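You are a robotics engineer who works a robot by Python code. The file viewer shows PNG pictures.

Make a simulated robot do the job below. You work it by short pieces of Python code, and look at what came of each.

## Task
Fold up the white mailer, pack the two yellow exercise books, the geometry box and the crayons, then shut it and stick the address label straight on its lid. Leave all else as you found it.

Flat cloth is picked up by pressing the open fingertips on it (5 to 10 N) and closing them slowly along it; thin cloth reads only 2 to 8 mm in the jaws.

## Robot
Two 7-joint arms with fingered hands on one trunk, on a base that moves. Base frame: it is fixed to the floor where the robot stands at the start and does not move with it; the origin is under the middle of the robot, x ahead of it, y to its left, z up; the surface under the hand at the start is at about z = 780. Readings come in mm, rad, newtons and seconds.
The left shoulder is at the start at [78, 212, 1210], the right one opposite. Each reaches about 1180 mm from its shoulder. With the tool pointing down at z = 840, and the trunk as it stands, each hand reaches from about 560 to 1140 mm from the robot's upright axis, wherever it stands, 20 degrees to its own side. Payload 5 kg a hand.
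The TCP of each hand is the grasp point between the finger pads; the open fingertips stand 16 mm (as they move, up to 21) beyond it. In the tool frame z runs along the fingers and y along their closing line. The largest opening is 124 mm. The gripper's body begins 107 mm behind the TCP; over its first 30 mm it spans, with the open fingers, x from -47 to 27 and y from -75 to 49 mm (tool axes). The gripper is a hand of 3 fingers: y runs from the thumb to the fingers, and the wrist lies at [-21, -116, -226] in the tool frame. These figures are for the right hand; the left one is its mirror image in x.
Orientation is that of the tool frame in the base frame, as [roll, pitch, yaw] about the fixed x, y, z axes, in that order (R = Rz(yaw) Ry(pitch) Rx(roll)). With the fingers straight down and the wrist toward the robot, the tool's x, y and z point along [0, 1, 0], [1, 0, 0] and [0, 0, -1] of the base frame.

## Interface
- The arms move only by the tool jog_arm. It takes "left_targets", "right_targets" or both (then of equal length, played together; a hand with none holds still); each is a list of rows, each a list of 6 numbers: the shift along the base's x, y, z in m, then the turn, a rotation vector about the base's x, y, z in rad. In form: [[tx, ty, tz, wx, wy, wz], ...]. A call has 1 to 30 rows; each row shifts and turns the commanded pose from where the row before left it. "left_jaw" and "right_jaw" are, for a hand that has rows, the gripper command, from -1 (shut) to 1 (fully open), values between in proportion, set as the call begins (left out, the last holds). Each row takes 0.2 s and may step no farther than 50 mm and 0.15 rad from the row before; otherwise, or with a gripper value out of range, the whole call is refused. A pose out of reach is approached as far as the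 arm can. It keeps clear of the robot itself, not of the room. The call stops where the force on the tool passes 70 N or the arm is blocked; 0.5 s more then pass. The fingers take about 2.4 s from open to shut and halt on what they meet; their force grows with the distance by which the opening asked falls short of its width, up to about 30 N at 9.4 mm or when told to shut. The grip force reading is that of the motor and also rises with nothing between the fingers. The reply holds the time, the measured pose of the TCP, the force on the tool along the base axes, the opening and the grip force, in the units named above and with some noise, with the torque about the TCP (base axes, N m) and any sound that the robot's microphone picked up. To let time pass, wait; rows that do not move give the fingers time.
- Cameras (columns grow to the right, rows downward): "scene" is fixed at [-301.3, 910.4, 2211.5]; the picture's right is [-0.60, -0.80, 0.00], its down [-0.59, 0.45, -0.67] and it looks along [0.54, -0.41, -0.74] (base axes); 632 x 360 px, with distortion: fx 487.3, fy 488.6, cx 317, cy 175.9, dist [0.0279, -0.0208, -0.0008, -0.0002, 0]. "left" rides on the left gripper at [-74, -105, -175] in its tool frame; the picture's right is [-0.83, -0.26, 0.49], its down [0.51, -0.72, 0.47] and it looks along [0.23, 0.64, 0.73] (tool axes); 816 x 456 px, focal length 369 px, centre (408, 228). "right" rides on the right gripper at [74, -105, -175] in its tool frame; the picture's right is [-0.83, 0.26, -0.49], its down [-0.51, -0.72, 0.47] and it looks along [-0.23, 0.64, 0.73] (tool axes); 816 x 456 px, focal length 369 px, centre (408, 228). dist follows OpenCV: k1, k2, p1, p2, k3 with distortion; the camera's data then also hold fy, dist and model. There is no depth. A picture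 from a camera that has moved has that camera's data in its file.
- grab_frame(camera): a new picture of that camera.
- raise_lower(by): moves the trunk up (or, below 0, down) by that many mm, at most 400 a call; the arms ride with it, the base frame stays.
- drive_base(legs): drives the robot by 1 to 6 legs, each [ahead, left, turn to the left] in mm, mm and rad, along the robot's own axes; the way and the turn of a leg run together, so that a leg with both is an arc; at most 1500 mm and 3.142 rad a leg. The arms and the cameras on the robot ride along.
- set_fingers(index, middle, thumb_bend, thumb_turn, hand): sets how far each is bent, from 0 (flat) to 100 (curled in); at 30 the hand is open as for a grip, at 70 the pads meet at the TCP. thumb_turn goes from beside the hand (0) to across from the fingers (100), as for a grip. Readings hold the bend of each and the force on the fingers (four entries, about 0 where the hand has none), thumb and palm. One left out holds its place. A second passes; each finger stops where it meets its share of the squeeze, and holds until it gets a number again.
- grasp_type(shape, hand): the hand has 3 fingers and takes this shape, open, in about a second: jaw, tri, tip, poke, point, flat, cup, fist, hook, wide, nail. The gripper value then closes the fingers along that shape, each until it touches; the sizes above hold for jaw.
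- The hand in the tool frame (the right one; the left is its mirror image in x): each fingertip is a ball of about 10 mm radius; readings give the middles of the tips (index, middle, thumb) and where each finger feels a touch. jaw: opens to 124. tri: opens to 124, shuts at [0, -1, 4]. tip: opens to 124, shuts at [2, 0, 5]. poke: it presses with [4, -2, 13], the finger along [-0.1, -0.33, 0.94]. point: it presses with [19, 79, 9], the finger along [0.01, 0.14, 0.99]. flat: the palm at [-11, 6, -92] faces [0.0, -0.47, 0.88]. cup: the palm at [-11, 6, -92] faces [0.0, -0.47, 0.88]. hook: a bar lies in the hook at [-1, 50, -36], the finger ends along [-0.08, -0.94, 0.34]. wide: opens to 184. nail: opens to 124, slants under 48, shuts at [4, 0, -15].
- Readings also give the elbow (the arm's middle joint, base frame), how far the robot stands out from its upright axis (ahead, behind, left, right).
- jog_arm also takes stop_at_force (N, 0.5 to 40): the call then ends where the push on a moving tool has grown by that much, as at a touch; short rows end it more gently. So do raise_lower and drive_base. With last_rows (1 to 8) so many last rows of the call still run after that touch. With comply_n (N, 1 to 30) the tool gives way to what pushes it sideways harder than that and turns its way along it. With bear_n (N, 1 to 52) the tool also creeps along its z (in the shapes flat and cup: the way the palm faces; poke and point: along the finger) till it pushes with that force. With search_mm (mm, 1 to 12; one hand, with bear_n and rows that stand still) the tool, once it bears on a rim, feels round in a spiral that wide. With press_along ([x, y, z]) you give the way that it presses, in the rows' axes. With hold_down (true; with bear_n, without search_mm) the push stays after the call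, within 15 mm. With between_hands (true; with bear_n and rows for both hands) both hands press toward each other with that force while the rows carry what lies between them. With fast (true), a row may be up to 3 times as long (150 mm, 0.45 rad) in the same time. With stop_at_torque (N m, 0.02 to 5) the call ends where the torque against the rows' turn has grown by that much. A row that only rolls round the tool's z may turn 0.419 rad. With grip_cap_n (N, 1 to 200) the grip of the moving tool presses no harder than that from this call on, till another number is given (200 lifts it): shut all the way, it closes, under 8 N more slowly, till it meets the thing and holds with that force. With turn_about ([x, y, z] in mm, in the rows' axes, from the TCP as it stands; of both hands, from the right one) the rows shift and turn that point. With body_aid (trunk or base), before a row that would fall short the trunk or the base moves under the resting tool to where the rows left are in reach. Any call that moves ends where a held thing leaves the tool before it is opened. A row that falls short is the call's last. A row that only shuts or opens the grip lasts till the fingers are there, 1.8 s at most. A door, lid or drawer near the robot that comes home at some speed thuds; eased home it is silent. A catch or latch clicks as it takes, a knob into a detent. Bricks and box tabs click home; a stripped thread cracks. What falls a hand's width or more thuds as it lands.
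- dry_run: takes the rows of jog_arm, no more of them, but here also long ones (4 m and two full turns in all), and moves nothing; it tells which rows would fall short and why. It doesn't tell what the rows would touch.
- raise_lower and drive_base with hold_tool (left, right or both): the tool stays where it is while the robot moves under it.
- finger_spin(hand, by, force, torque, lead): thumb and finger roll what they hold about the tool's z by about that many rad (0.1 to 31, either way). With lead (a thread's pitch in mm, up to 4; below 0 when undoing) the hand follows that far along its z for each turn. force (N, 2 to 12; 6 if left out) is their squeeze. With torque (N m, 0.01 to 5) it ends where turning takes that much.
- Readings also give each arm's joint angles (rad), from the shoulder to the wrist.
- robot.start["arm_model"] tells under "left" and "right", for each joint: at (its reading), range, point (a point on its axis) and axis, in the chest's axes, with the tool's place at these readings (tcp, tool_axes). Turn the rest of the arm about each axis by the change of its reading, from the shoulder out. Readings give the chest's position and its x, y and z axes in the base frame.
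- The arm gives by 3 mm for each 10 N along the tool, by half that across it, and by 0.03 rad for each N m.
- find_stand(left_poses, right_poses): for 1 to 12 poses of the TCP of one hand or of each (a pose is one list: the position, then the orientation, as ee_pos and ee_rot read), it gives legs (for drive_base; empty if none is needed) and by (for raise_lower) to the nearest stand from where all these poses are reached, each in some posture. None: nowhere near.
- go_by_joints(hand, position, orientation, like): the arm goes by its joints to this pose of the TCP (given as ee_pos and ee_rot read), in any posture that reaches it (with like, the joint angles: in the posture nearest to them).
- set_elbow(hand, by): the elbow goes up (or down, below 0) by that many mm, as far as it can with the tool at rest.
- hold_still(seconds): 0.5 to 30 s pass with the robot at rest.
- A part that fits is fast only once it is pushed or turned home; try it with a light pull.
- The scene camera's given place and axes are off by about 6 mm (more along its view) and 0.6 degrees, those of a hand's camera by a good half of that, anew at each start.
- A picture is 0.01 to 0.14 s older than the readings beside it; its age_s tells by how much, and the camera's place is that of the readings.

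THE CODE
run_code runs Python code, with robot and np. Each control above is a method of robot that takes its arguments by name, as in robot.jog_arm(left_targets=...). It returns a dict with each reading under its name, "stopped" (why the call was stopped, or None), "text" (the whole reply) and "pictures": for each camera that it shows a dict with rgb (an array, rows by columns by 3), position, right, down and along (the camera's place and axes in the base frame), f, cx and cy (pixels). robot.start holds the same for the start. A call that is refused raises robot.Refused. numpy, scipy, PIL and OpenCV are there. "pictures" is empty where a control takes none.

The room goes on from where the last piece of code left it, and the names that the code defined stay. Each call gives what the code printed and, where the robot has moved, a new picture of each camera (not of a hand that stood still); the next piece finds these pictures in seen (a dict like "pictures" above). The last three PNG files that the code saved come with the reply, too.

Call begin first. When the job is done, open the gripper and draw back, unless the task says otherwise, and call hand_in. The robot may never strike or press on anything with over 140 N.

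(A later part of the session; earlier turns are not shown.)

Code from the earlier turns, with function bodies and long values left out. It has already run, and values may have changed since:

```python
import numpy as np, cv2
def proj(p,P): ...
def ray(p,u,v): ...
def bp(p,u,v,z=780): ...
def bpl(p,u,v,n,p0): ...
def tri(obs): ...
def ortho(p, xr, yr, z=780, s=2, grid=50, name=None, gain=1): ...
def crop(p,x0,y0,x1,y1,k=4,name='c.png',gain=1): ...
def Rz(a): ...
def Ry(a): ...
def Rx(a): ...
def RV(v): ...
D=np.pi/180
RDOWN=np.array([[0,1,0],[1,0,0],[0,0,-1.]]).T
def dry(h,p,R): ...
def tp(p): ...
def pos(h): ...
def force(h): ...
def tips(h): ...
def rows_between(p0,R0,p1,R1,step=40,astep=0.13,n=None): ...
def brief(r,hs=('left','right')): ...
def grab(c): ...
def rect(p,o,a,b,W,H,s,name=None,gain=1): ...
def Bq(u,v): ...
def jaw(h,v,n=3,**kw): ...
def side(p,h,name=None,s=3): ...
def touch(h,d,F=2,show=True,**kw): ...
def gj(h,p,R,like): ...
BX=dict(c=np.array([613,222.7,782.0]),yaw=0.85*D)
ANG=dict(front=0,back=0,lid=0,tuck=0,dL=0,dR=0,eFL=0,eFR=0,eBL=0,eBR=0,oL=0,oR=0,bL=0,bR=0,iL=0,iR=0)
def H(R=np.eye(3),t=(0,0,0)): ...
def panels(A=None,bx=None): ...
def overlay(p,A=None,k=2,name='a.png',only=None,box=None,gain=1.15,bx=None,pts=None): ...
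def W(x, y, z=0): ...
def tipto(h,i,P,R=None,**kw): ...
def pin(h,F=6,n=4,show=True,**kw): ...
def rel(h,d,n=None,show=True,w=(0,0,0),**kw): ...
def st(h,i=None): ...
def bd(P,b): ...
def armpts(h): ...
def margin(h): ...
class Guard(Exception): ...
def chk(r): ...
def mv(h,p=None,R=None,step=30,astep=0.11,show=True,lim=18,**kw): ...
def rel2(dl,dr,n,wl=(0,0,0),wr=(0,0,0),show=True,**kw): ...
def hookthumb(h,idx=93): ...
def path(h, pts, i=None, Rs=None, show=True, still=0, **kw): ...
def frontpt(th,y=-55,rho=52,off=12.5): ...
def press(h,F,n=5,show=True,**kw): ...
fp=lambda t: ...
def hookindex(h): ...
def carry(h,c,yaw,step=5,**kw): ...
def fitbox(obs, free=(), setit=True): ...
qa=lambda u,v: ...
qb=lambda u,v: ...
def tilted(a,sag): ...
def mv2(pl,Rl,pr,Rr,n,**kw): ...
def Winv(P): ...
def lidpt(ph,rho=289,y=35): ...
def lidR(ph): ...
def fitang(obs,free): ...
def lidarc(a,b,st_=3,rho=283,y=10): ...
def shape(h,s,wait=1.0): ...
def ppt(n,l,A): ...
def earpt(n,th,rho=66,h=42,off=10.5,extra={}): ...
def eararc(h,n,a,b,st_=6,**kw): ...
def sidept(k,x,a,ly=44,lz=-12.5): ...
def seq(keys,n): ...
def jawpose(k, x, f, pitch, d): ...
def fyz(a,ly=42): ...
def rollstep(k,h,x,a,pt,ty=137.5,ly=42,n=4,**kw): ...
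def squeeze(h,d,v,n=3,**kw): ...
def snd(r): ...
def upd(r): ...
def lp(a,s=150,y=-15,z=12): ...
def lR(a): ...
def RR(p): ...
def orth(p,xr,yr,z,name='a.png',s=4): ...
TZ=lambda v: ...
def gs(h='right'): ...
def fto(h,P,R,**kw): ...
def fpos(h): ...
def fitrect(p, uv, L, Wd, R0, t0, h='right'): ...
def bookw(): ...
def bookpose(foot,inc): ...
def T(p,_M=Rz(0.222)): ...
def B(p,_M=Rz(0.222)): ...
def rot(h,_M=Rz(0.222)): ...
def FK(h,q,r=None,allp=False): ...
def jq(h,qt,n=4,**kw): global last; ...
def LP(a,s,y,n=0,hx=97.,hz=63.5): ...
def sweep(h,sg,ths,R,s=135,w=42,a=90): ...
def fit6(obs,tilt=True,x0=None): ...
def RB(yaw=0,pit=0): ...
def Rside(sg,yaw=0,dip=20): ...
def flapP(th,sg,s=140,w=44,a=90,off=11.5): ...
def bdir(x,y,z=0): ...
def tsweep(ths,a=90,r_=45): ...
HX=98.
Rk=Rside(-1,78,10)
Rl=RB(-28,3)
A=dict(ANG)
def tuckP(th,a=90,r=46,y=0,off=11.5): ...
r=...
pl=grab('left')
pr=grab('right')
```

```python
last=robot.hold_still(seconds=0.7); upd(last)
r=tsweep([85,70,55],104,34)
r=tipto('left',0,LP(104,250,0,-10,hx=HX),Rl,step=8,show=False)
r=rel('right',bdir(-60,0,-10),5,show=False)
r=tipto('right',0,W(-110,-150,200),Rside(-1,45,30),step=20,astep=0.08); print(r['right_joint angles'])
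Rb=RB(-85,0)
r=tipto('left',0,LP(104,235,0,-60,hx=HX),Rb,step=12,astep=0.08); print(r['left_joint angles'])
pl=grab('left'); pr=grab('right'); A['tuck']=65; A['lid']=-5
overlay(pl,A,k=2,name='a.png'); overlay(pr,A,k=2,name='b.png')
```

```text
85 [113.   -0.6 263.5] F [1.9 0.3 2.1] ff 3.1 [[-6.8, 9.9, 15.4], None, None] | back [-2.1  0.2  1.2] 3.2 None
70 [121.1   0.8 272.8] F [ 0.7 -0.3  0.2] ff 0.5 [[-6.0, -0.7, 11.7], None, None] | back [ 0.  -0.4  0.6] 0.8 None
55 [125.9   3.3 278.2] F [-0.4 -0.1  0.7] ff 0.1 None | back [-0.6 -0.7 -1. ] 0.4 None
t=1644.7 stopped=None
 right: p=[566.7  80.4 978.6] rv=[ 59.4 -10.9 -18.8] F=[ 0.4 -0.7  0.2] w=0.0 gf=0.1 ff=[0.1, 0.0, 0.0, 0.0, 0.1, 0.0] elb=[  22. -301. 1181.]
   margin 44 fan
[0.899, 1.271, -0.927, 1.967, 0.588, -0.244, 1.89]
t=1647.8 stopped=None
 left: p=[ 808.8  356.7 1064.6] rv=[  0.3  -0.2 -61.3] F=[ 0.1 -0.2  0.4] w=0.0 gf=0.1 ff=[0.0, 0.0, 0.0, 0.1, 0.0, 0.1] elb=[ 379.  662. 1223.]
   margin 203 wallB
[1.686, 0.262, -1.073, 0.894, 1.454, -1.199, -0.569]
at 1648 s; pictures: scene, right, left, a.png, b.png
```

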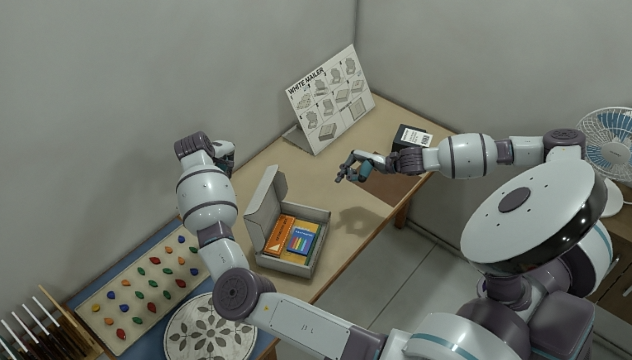

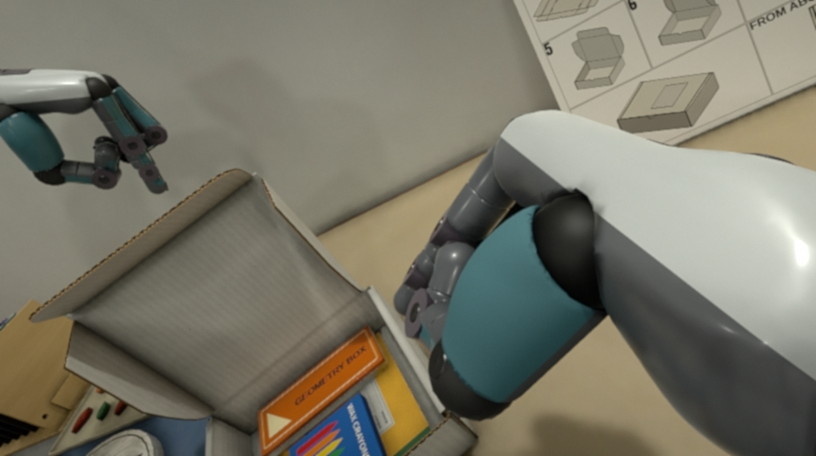

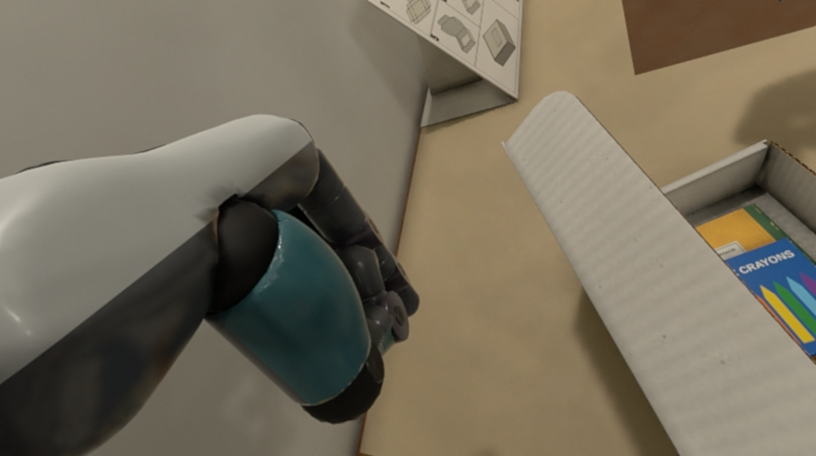

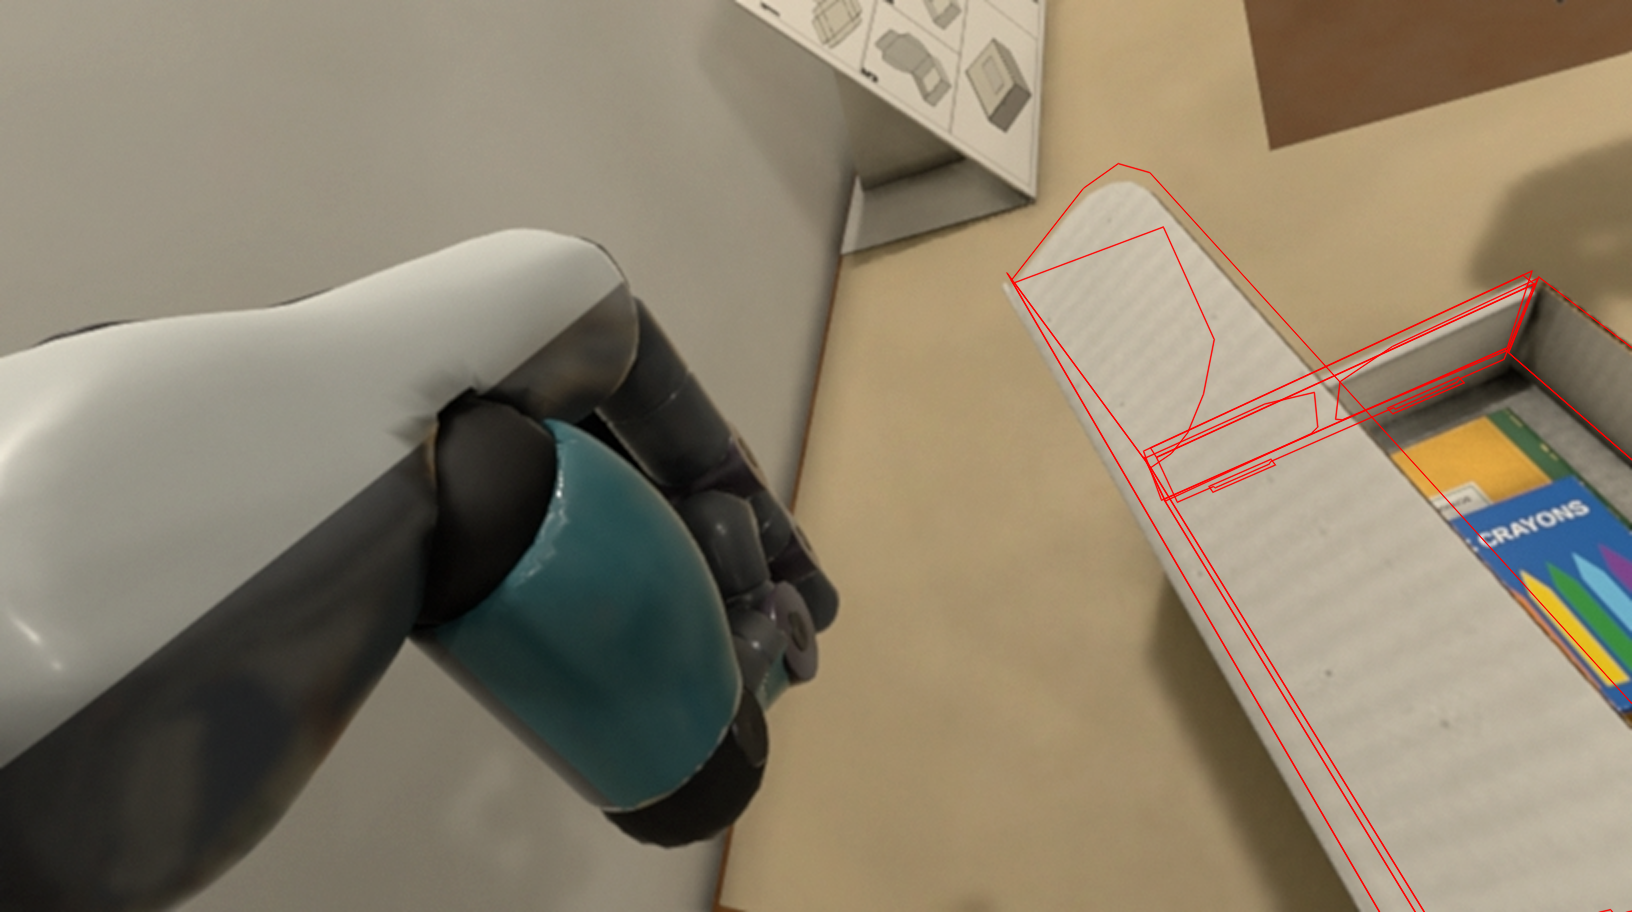

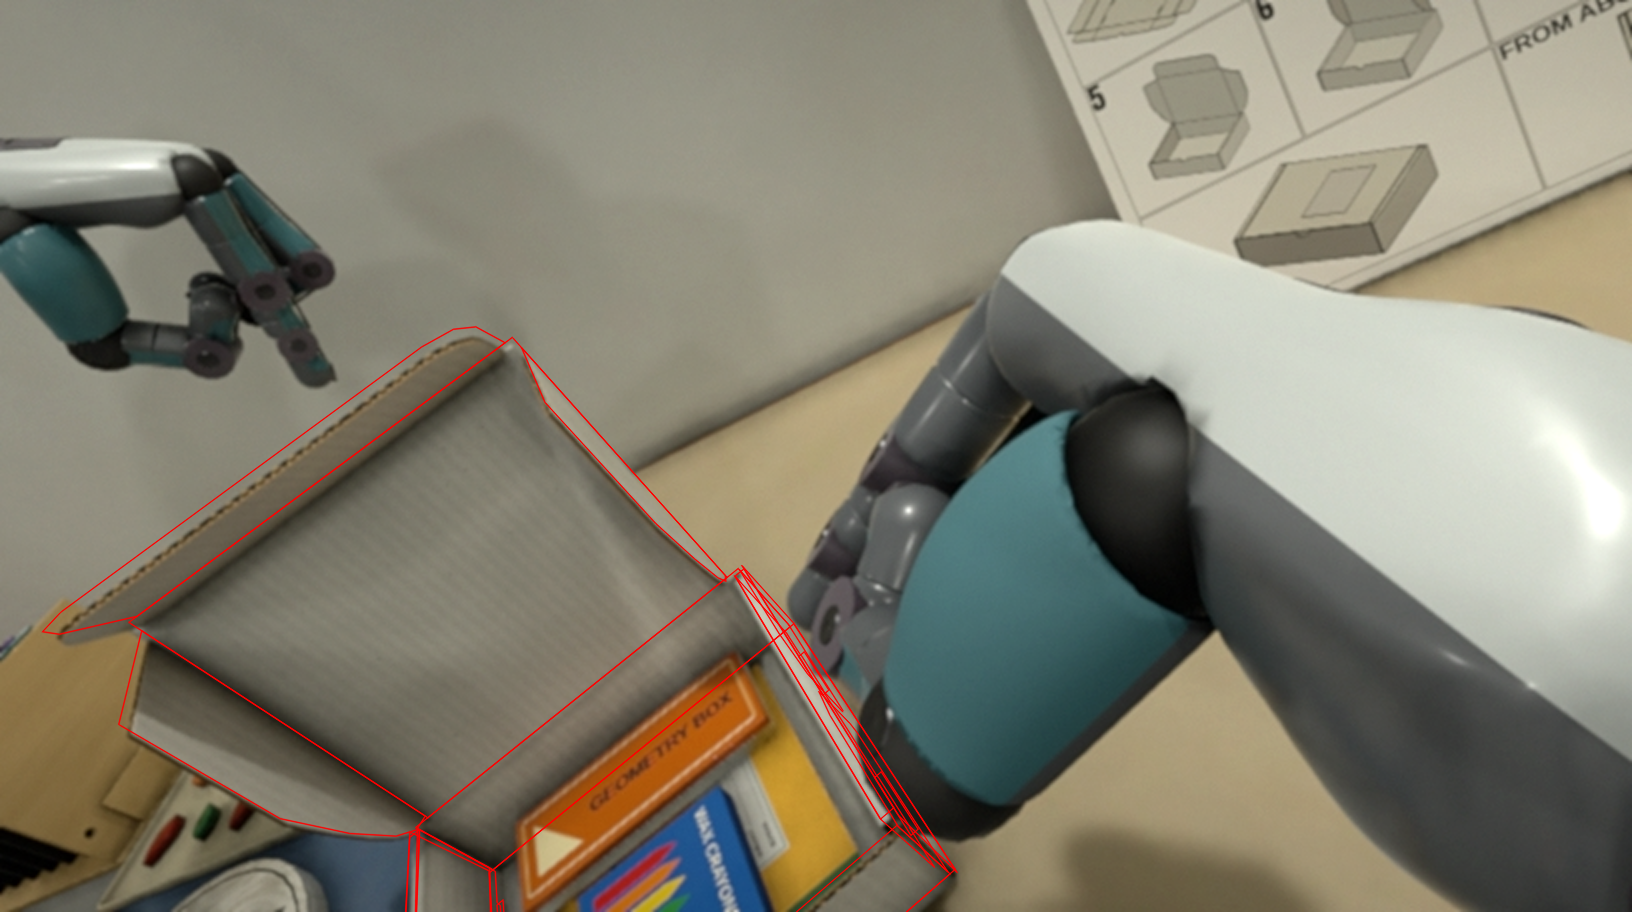

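```python
ANG['tuck']=67
last=robot.set_elbow(hand='right',by=-200); upd(last); print(last['right_joint angles'],margin('right'))
r=tipto('right',0,W(-150,-150,150),Rside(-1,45,30),step=20,astep=0.08); print(r['right_joint angles'])
r=tipto('left',0,LP(100,168,0,-35,hx=HX),Rb,step=12,stop_at_force=3)
def lidsweep(As,s=168,R=None):
    for a in As:
        r=tipto('left',0,LP(a,s,0,-12,hx=97),Rb if R is None else R,step=7,show=False)
        print(a,np.round(Winv(tips('left')[0]),1),'F',np.round(force('left'),1),'ff',r['left_finger forces'][0],r.get('left_touch'),r['stopped'])
        if r['stopped'] or r['left_finger forces'][0]>2.5: break
    return r
r=lidsweep([96,85,75,68,62,55])
pl=grab('left'); pr=grab('right'); A=dict(ANG); A['lid']=36.5
overlay(pl,A,k=2,name='a.png'); overlay(pr,A,k=2,name='b.png')
```

```text
[0.408, 0.838, -0.119, 1.963, 1.047, -0.658, 1.052] (np.float64(108.3936725572521), 'cabinet')
t=1651.3 stopped=None
 right: p=[533.3  65.2 930.5] rv=[ 59.4 -11.1 -19.4] F=[0.3 0.  0.3] w=0.0 gf=0.1 ff=[0.0, 0.0, 0.0, 0.1, 0.0, 0.1] elb=[ -72. -210.  992.]
   margin 104 cabinet
[0.267, 0.852, -0.086, 1.965, 1.077, -0.55, 0.984]
t=1654.6 stopped=None
 left: p=[ 761.1  338.6 1006.7] rv=[  0.2  -0.2 -60.8] F=[0.6 0.7 0.2] w=0.0 gf=0.0 ff=[0.0, 0.0, 0.0, 0.0, 0.1, 0.0] elb=[ 357.  699. 1177.]
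   margin 251 wallB
96 [126.5  -0.7 229.9] F [ 1.2 -0.7 -0.8] ff 0.1 None None
85 [ 94.1  -0.9 232.1] F [-0.7  0.3  0.5] ff 0.6 [[-16.0, 6.0, -11.9], None, None] None
75 [6.440e+01 2.000e-01 2.297e+02] F [1.  1.  0.3] ff 1.0 [[-13.6, -0.1, 6.4], None, None] None
68 [ 44.8  -0.7 224.7] F [1.2 0.  0.5] ff 0.9 [[-12.2, -0.2, 7.1], None, None] None
62 [ 30.    0.3 216.7] F [1.6 0.5 0.9] ff 1.2 [[-11.1, 0.2, 8.3], None, None] None
55 [  9.7   1.3 208.8] F [0.7 0.3 0.3] ff 1.2 [[-10.2, 2.4, 11.0], None, None] None
at 1663 s; pictures: scene, right, left, a.png, b.png
```

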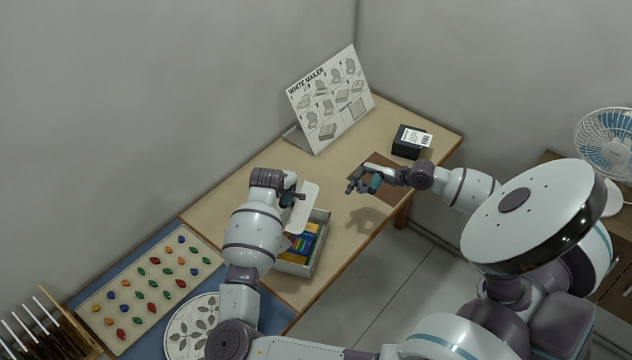

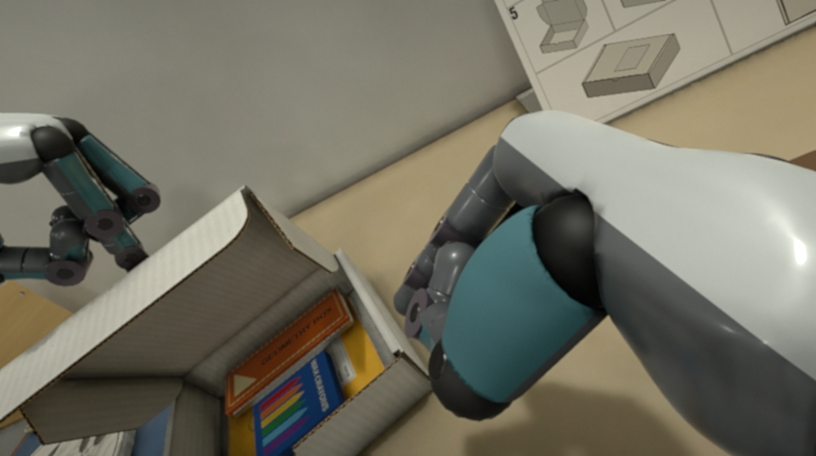

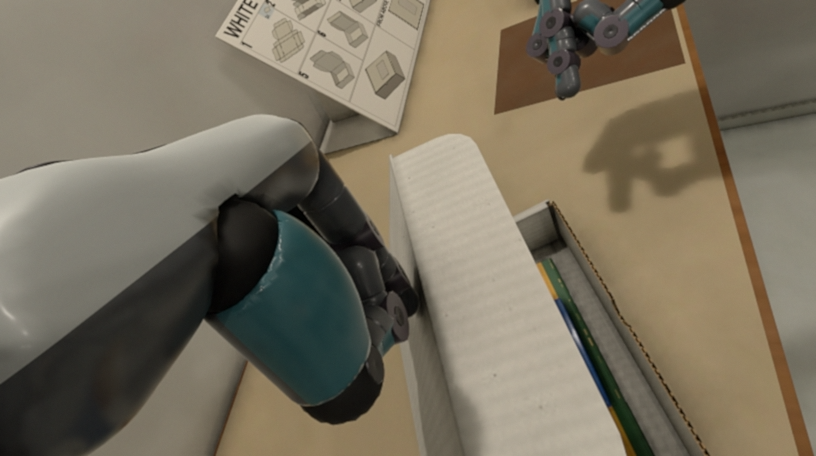

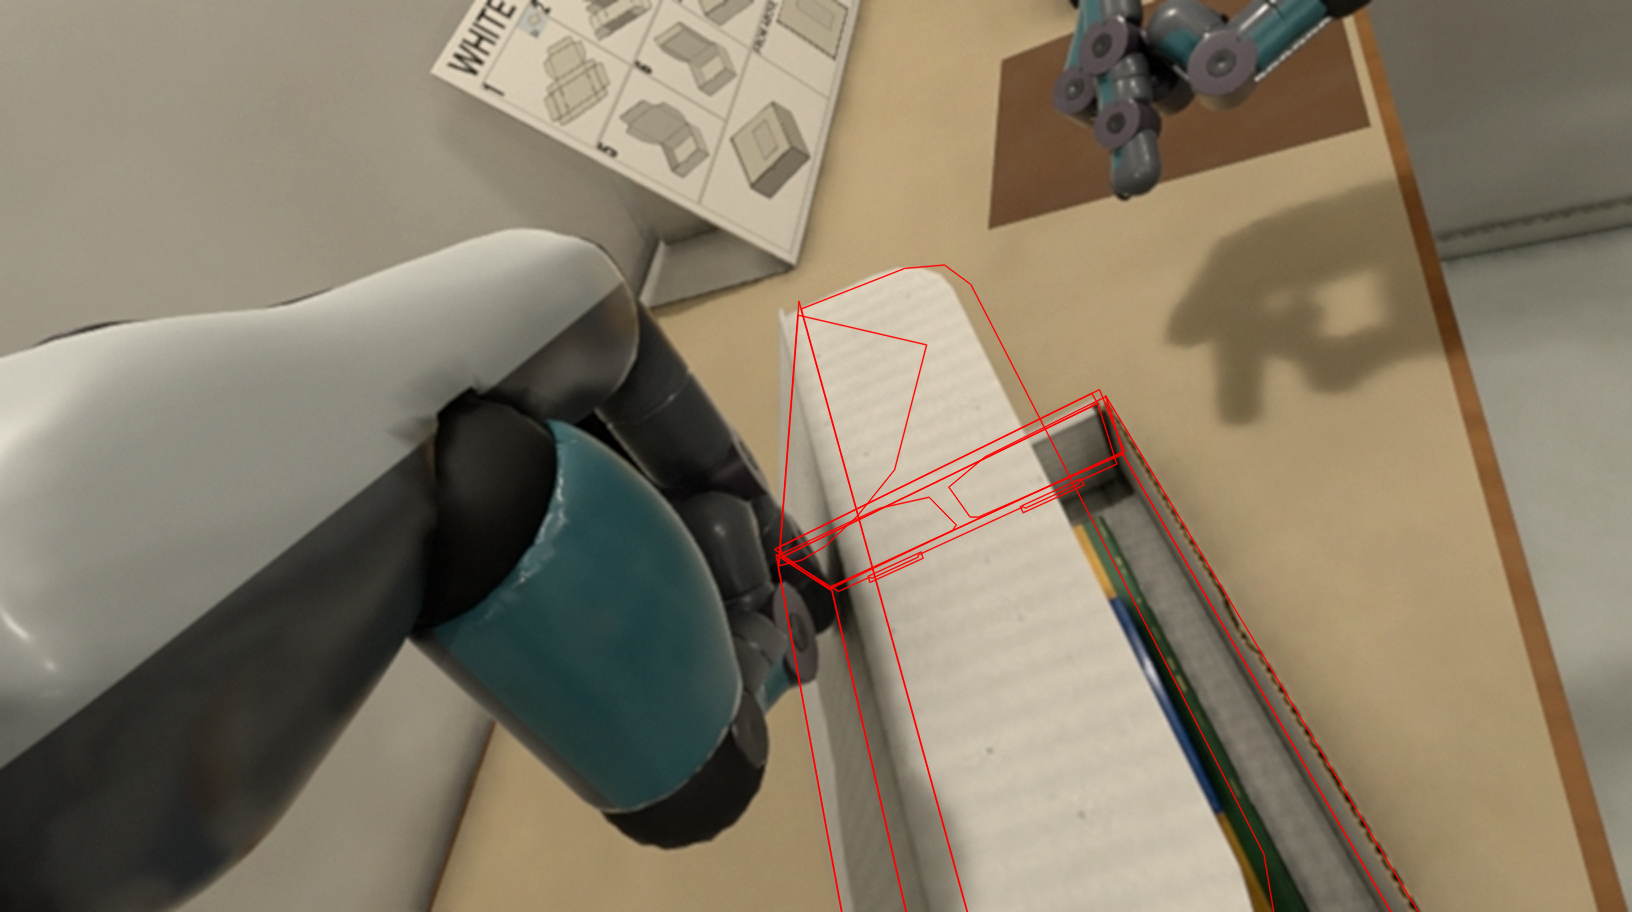

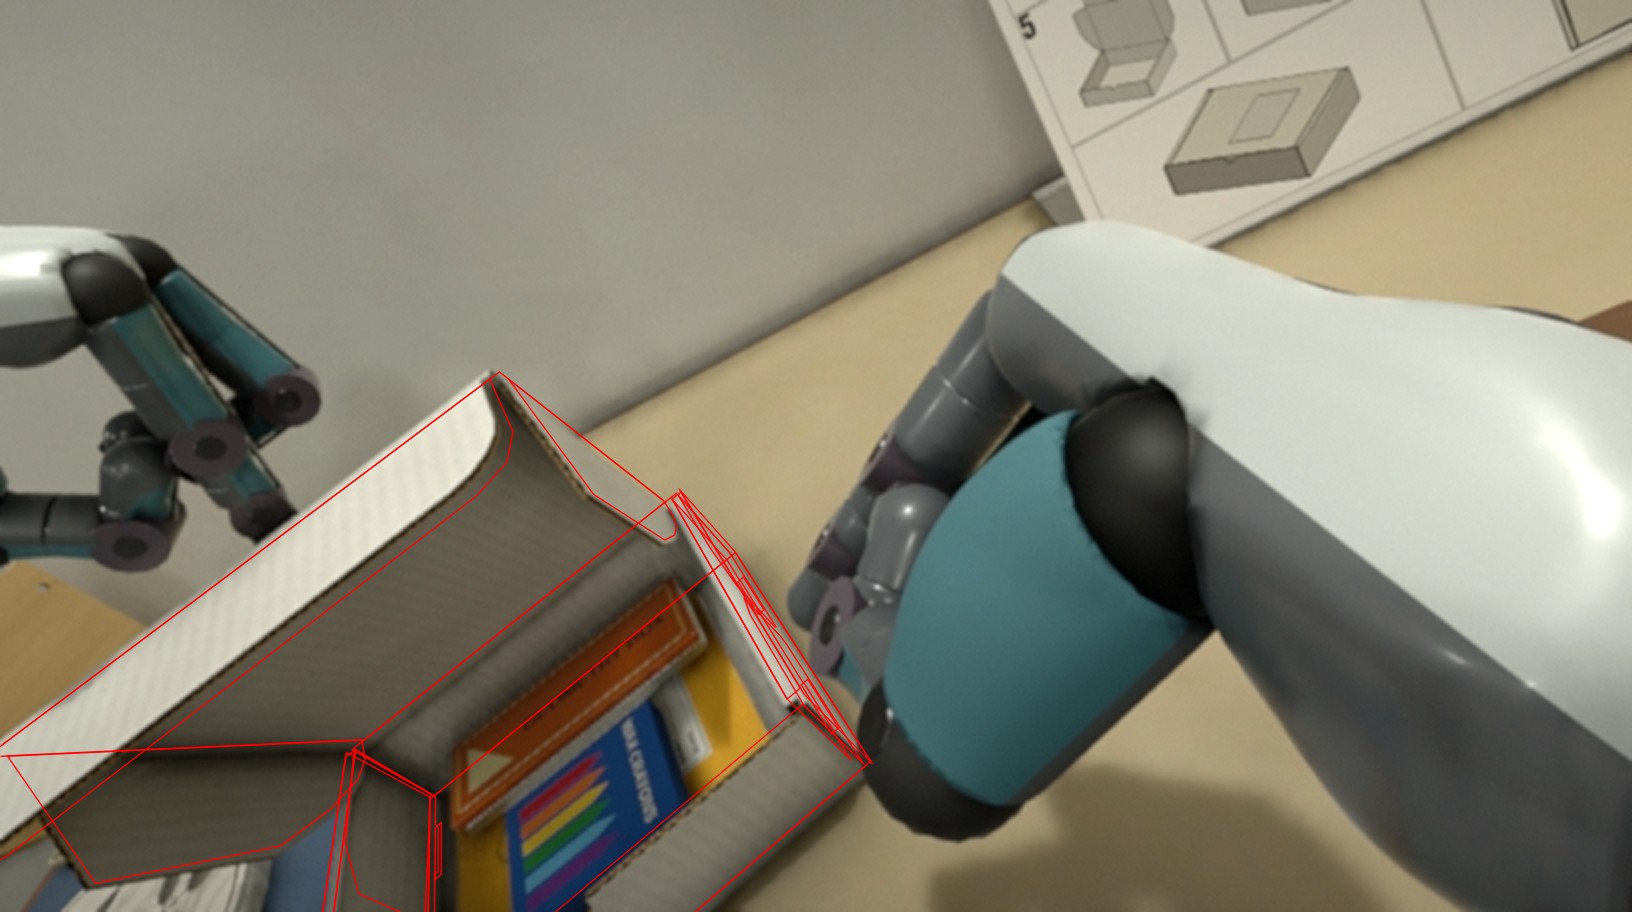

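```python
r=lidsweep([48,41,34,27])
pr=grab('right'); A['lid']=64; overlay(pr,A,k=2,name='a.png')
if r['left_finger forces'][0]<2.5:
    r=lidsweep([20,14,9])
pr=grab('right'); A['lid']=82; overlay(pr,A,k=2,name='b.png')
```

```text
48 [ -7.4  -1.  194.8] F [ 0.7 -0.2  0.7] ff 1.2 [[-9.2, 7.1, 13.2], None, None] None
41 [-19.3  -3.5 184.4] F [-0.4  1.2  1.7] ff 1.3 [[-7.8, 9.0, 15.0], None, None] None
34 [-37.4  -1.3 166. ] F [ 0.4 -0.9  0.4] ff 1.2 [[-6.9, 9.6, 15.5], None, None] None
27 [-46.8   3.  150.3] F [ 1.2 -0.3  1.3] ff 1.5 [[-7.7, 9.0, 13.6], None, None] None
20 [-56.8   1.  132. ] F [0.7 0.  1.4] ff 0.9 [[-7.9, 8.7, 14.9], None, None] None
14 [-63.6  -2.2 116.6] F [0.3 0.8 0.3] ff 0.9 [[-8.5, 7.9, 15.4], None, None] None
9 [-65.9   0.7 102.1] F [-0.1  0.1  0.1] ff 0.7 [[-8.1, 8.8, 14.7], None, None] None
at 1670 s; pictures: scene, left, a.png, b.png
```

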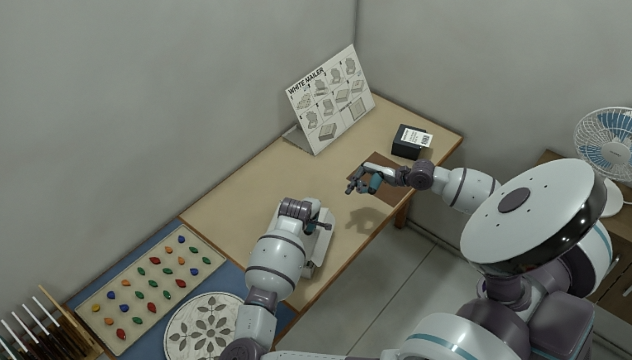

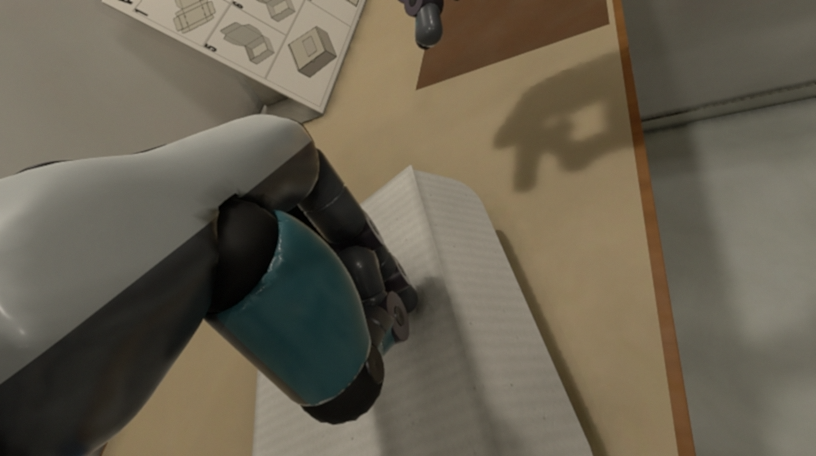

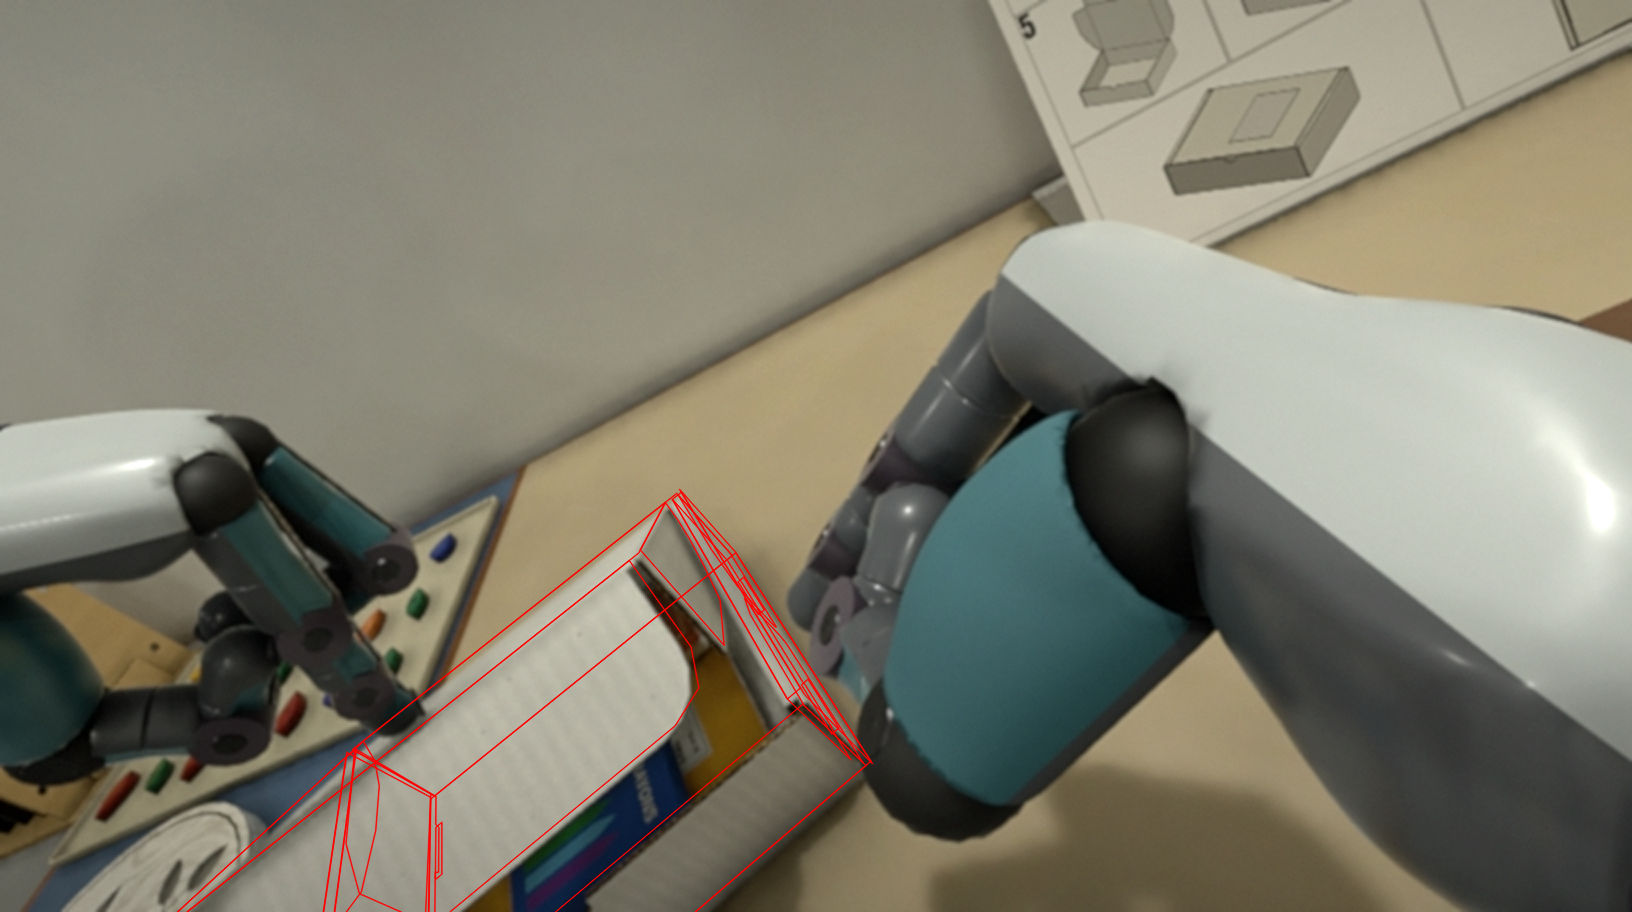

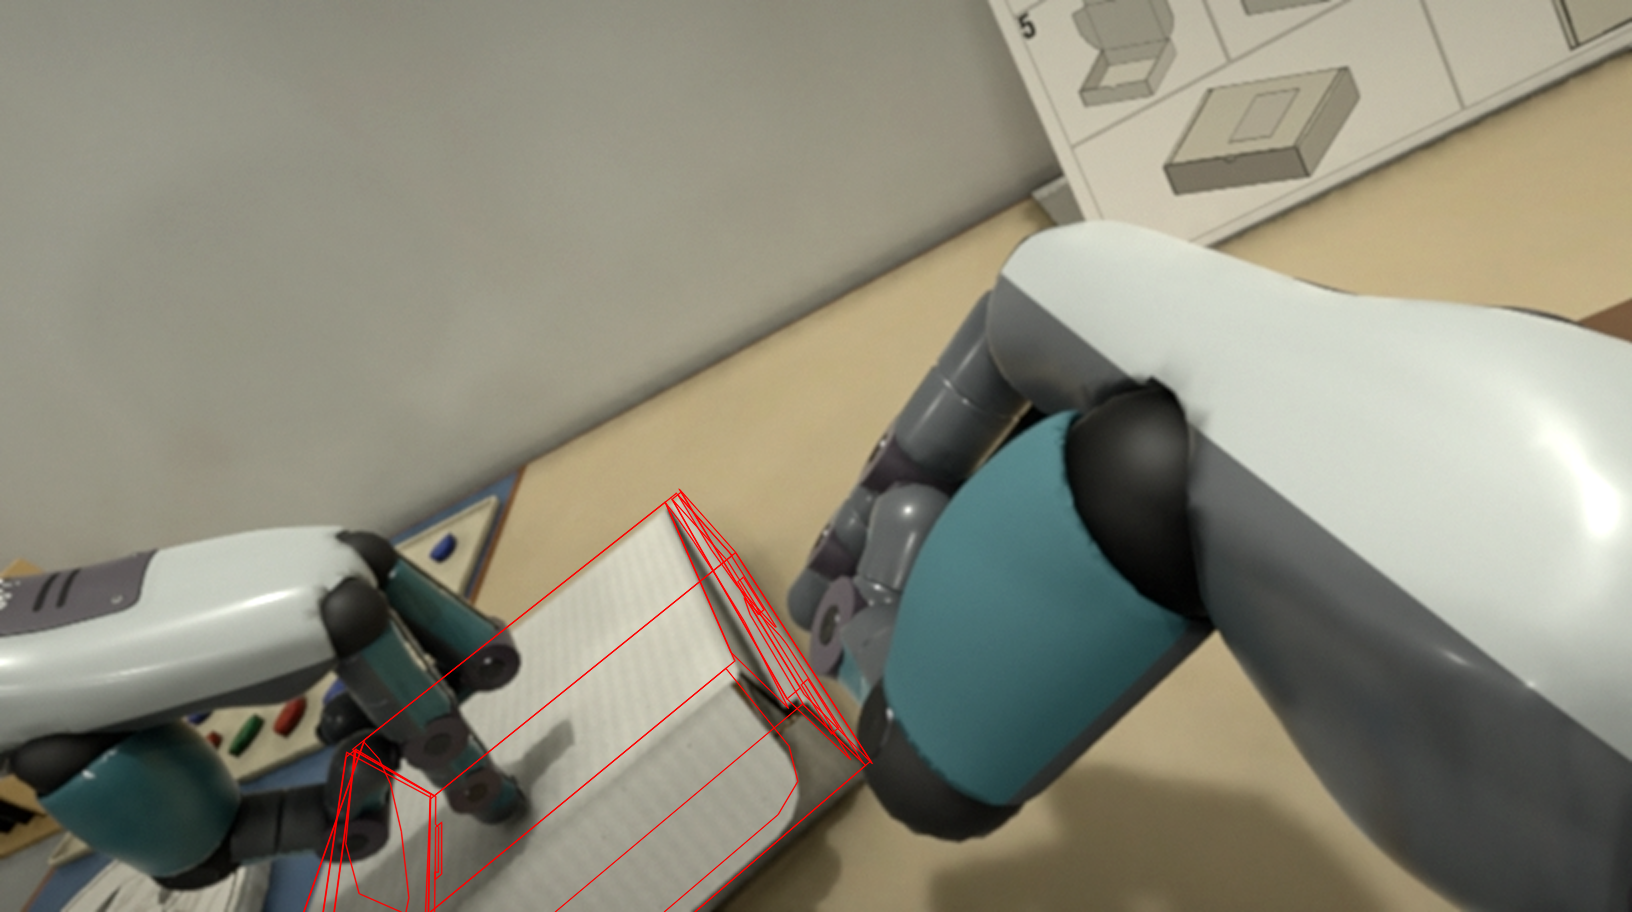

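```python
r=lidsweep([18,28,38,48])
r=tipto('left',0,W(90,0,215),Rb,step=20,show=False)
Rb2=Rz(BX['yaw'])@Ry(12*D)@Rz(-85*D)@RDOWN
r=tipto('left',0,W(135,0,130),Rb2,step=20,show=False)
r=tipto('left',0,W(128,0,48),Rb2,step=12,stop_at_force=3); print(r['left_joint angles'])
pl=grab('left'); pr=grab('right'); A['lid']=58
overlay(pl,A,k=2,name='a.png'); overlay(pr,A,k=2,name='b.png',pts=[tips('left')[0]])
```

```text
18 [-59.4   0.6 124.4] F [0.3 0.  0.9] ff 0.6 [[-7.6, 9.8, 15.2], None, None] None
28 [-47.    1.6 153.2] F [ 0.6 -1.   0.4] ff 0.3 None None
38 [-28.3  -0.  177.3] F [ 0.3 -0.2  0. ] ff 0.0 None None
48 [ -6.5   0.2 196.4] F [ 0.4 -0.4  0.5] ff 0.0 None None
t=1682.5 stopped=None
 left: p=[732.2 324.1 831.3] rv=[-10.4   7.3 -60.5] F=[ 0.1 -0.4  0.3] w=0.0 gf=0.1 ff=[0.0, 0.1, 0.0, 0.0, 0.0, 0.0] elb=[ 340.  646. 1100.]
   margin 204 table
[1.417, 0.227, -1.08, 0.843, 1.508, -1.08, -0.628]
at 1682 s; pictures: scene, left, a.png, b.png
```

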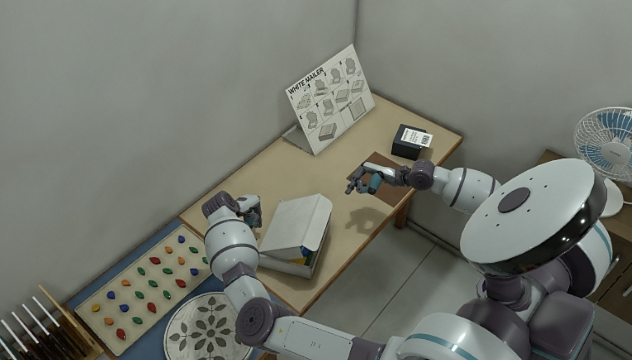

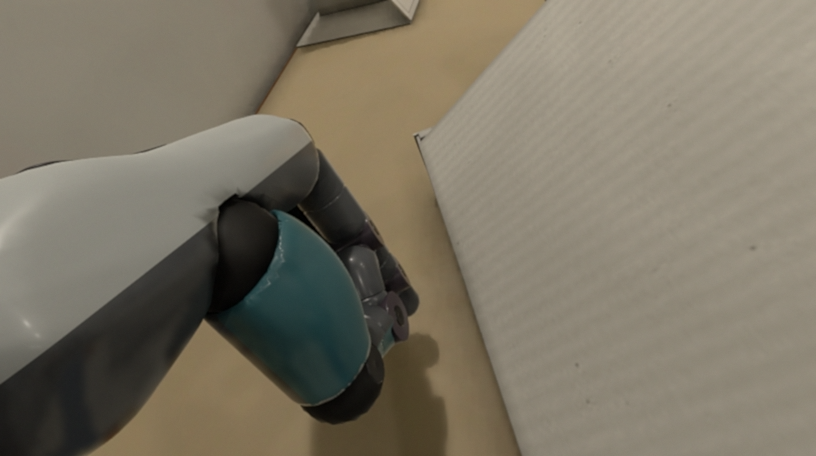

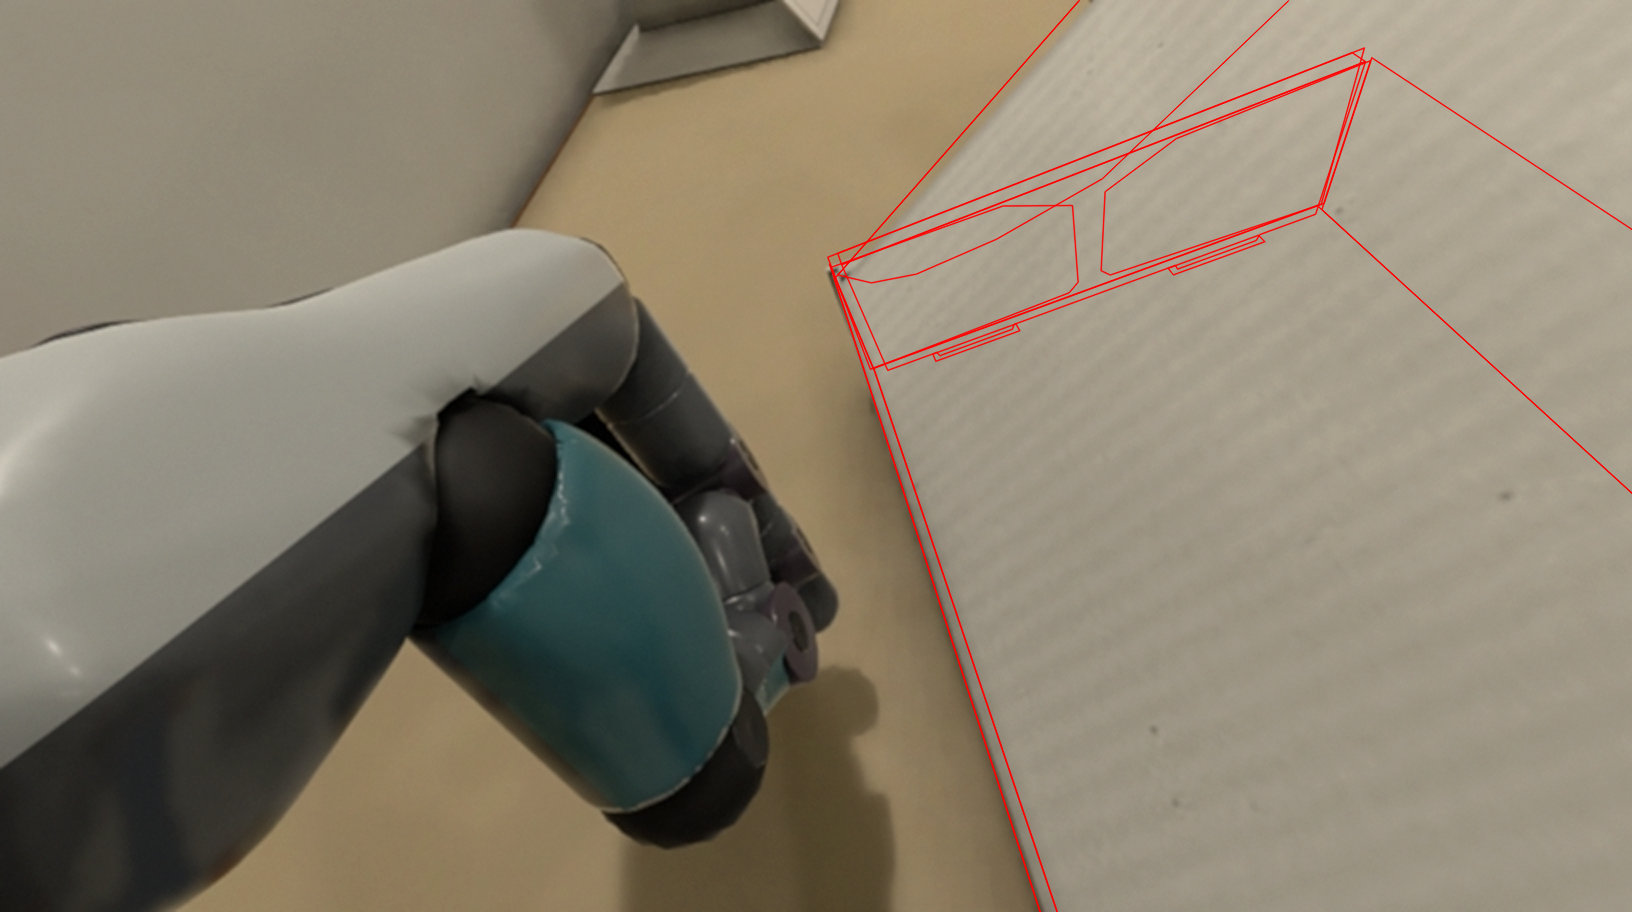

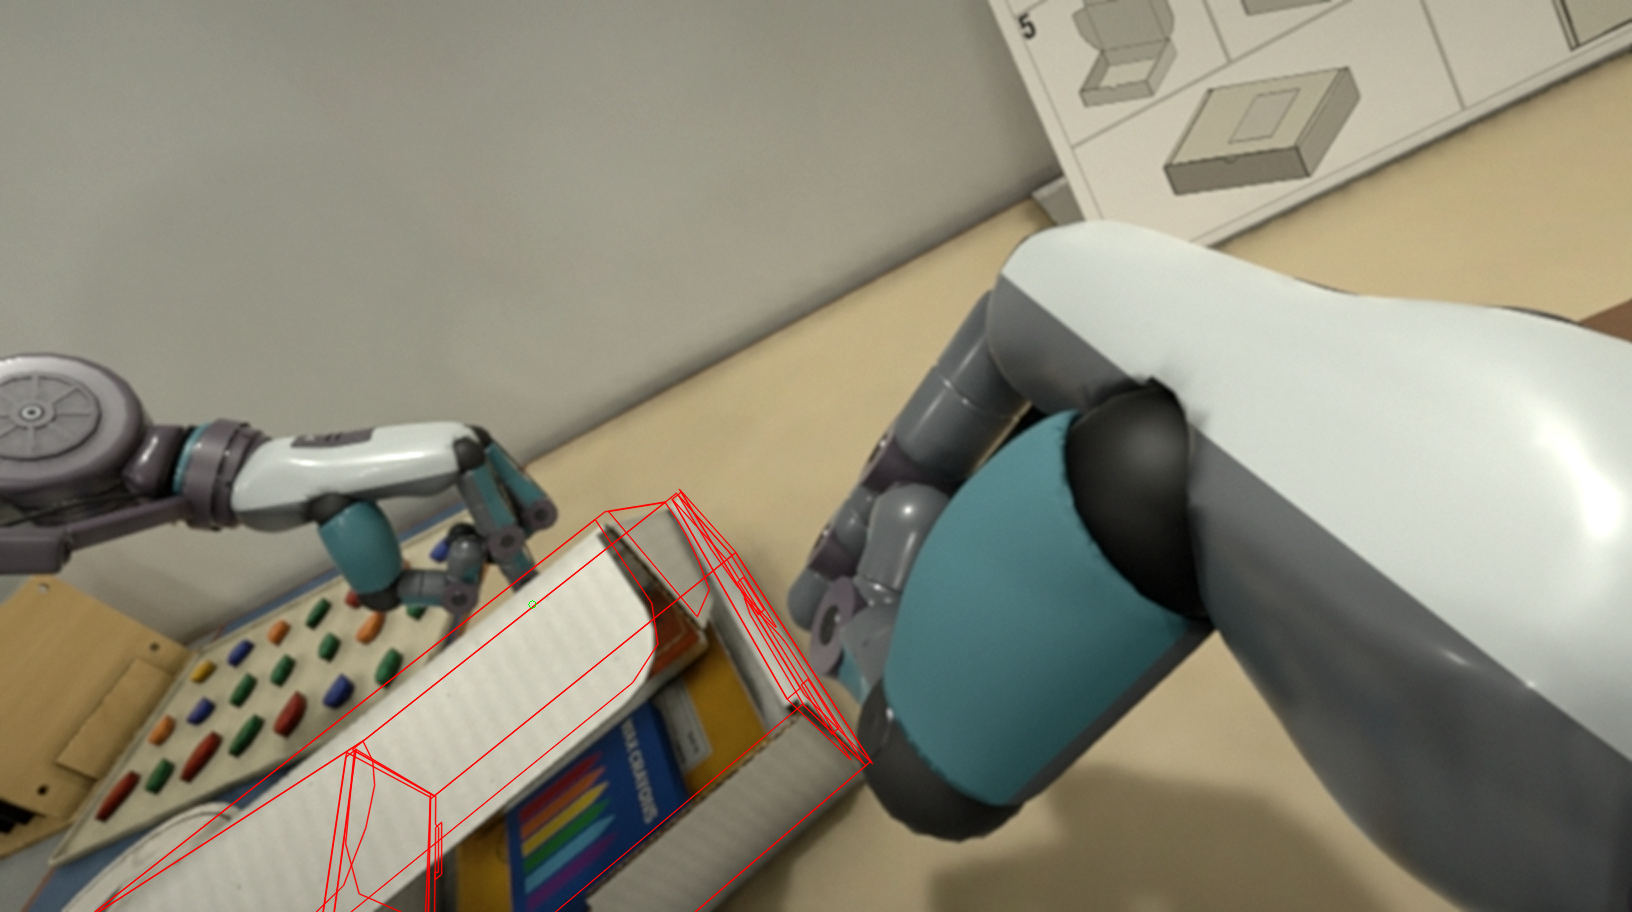

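```python
ANG['lid']=59; ANG['back']=88
r=tipto('left',0,W(112,0,52),Rb2,step=4,show=False)
for i in range(5):
    print(np.round(Winv(tips('left')[0]),1),r['left_finger forces'][0],r.get('left_touch'))
    if r['left_finger forces'][0]>0.35: break
    r=rel('left',bdir(-1.5,0,0),1,show=False)
HX=97.5
Rp=Rside(-1,85,38)
P=tuckP(67,32,38,off=35)
r=tipto('right',0,W(-190,-40,175),Rp,step=15,astep=0.07); print(r['right_joint angles'])
r=tipto('right',0,P,Rp,step=12,stop_at_force=3); print(r['right_joint angles'])
pr=grab('right'); overlay(pr,ANG,k=2,name='b.png',pts=[tips('right')[0]])
```

```text
[111.7   0.9  51.6] 0.0 None
[111.    0.6  51.9] 0.0 None
[108.7   0.6  51.3] 0.1 None
[109.6   0.2  51.8] 0.0 None
[105.5   0.7  51.3] 0.0 None
t=1690.0 stopped=None
 right: p=[446.1 150.1 957.7] rv=[ 46.8 -27.5 -56.6] F=[-0.9 -0.5 -0.4] w=0.0 gf=0.1 ff=[0.1, 0.1, 0.1, 0.1, 0.1, 0.0] elb=[-138.   61.  844.]
   margin 296 table
[0.154, 0.188, -0.122, 2.438, -0.281, -1.26, 1.573]
t=1694.1 stopped=None
 right: p=[500.8 218.9 948. ] rv=[ 47.  -27.5 -56.5] F=[ 0.3 -0.9  0.6] w=0.0 gf=0.2 ff=[0.0, 0.0, 0.0, 0.0, 0.1, 0.1] elb=[-56.  51. 840.]
   margin 243 table
[0.326, 0.225, -0.342, 2.302, -0.405, -1.34, 1.74]
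at 1694 s; pictures: scene, right, left, b.png
```

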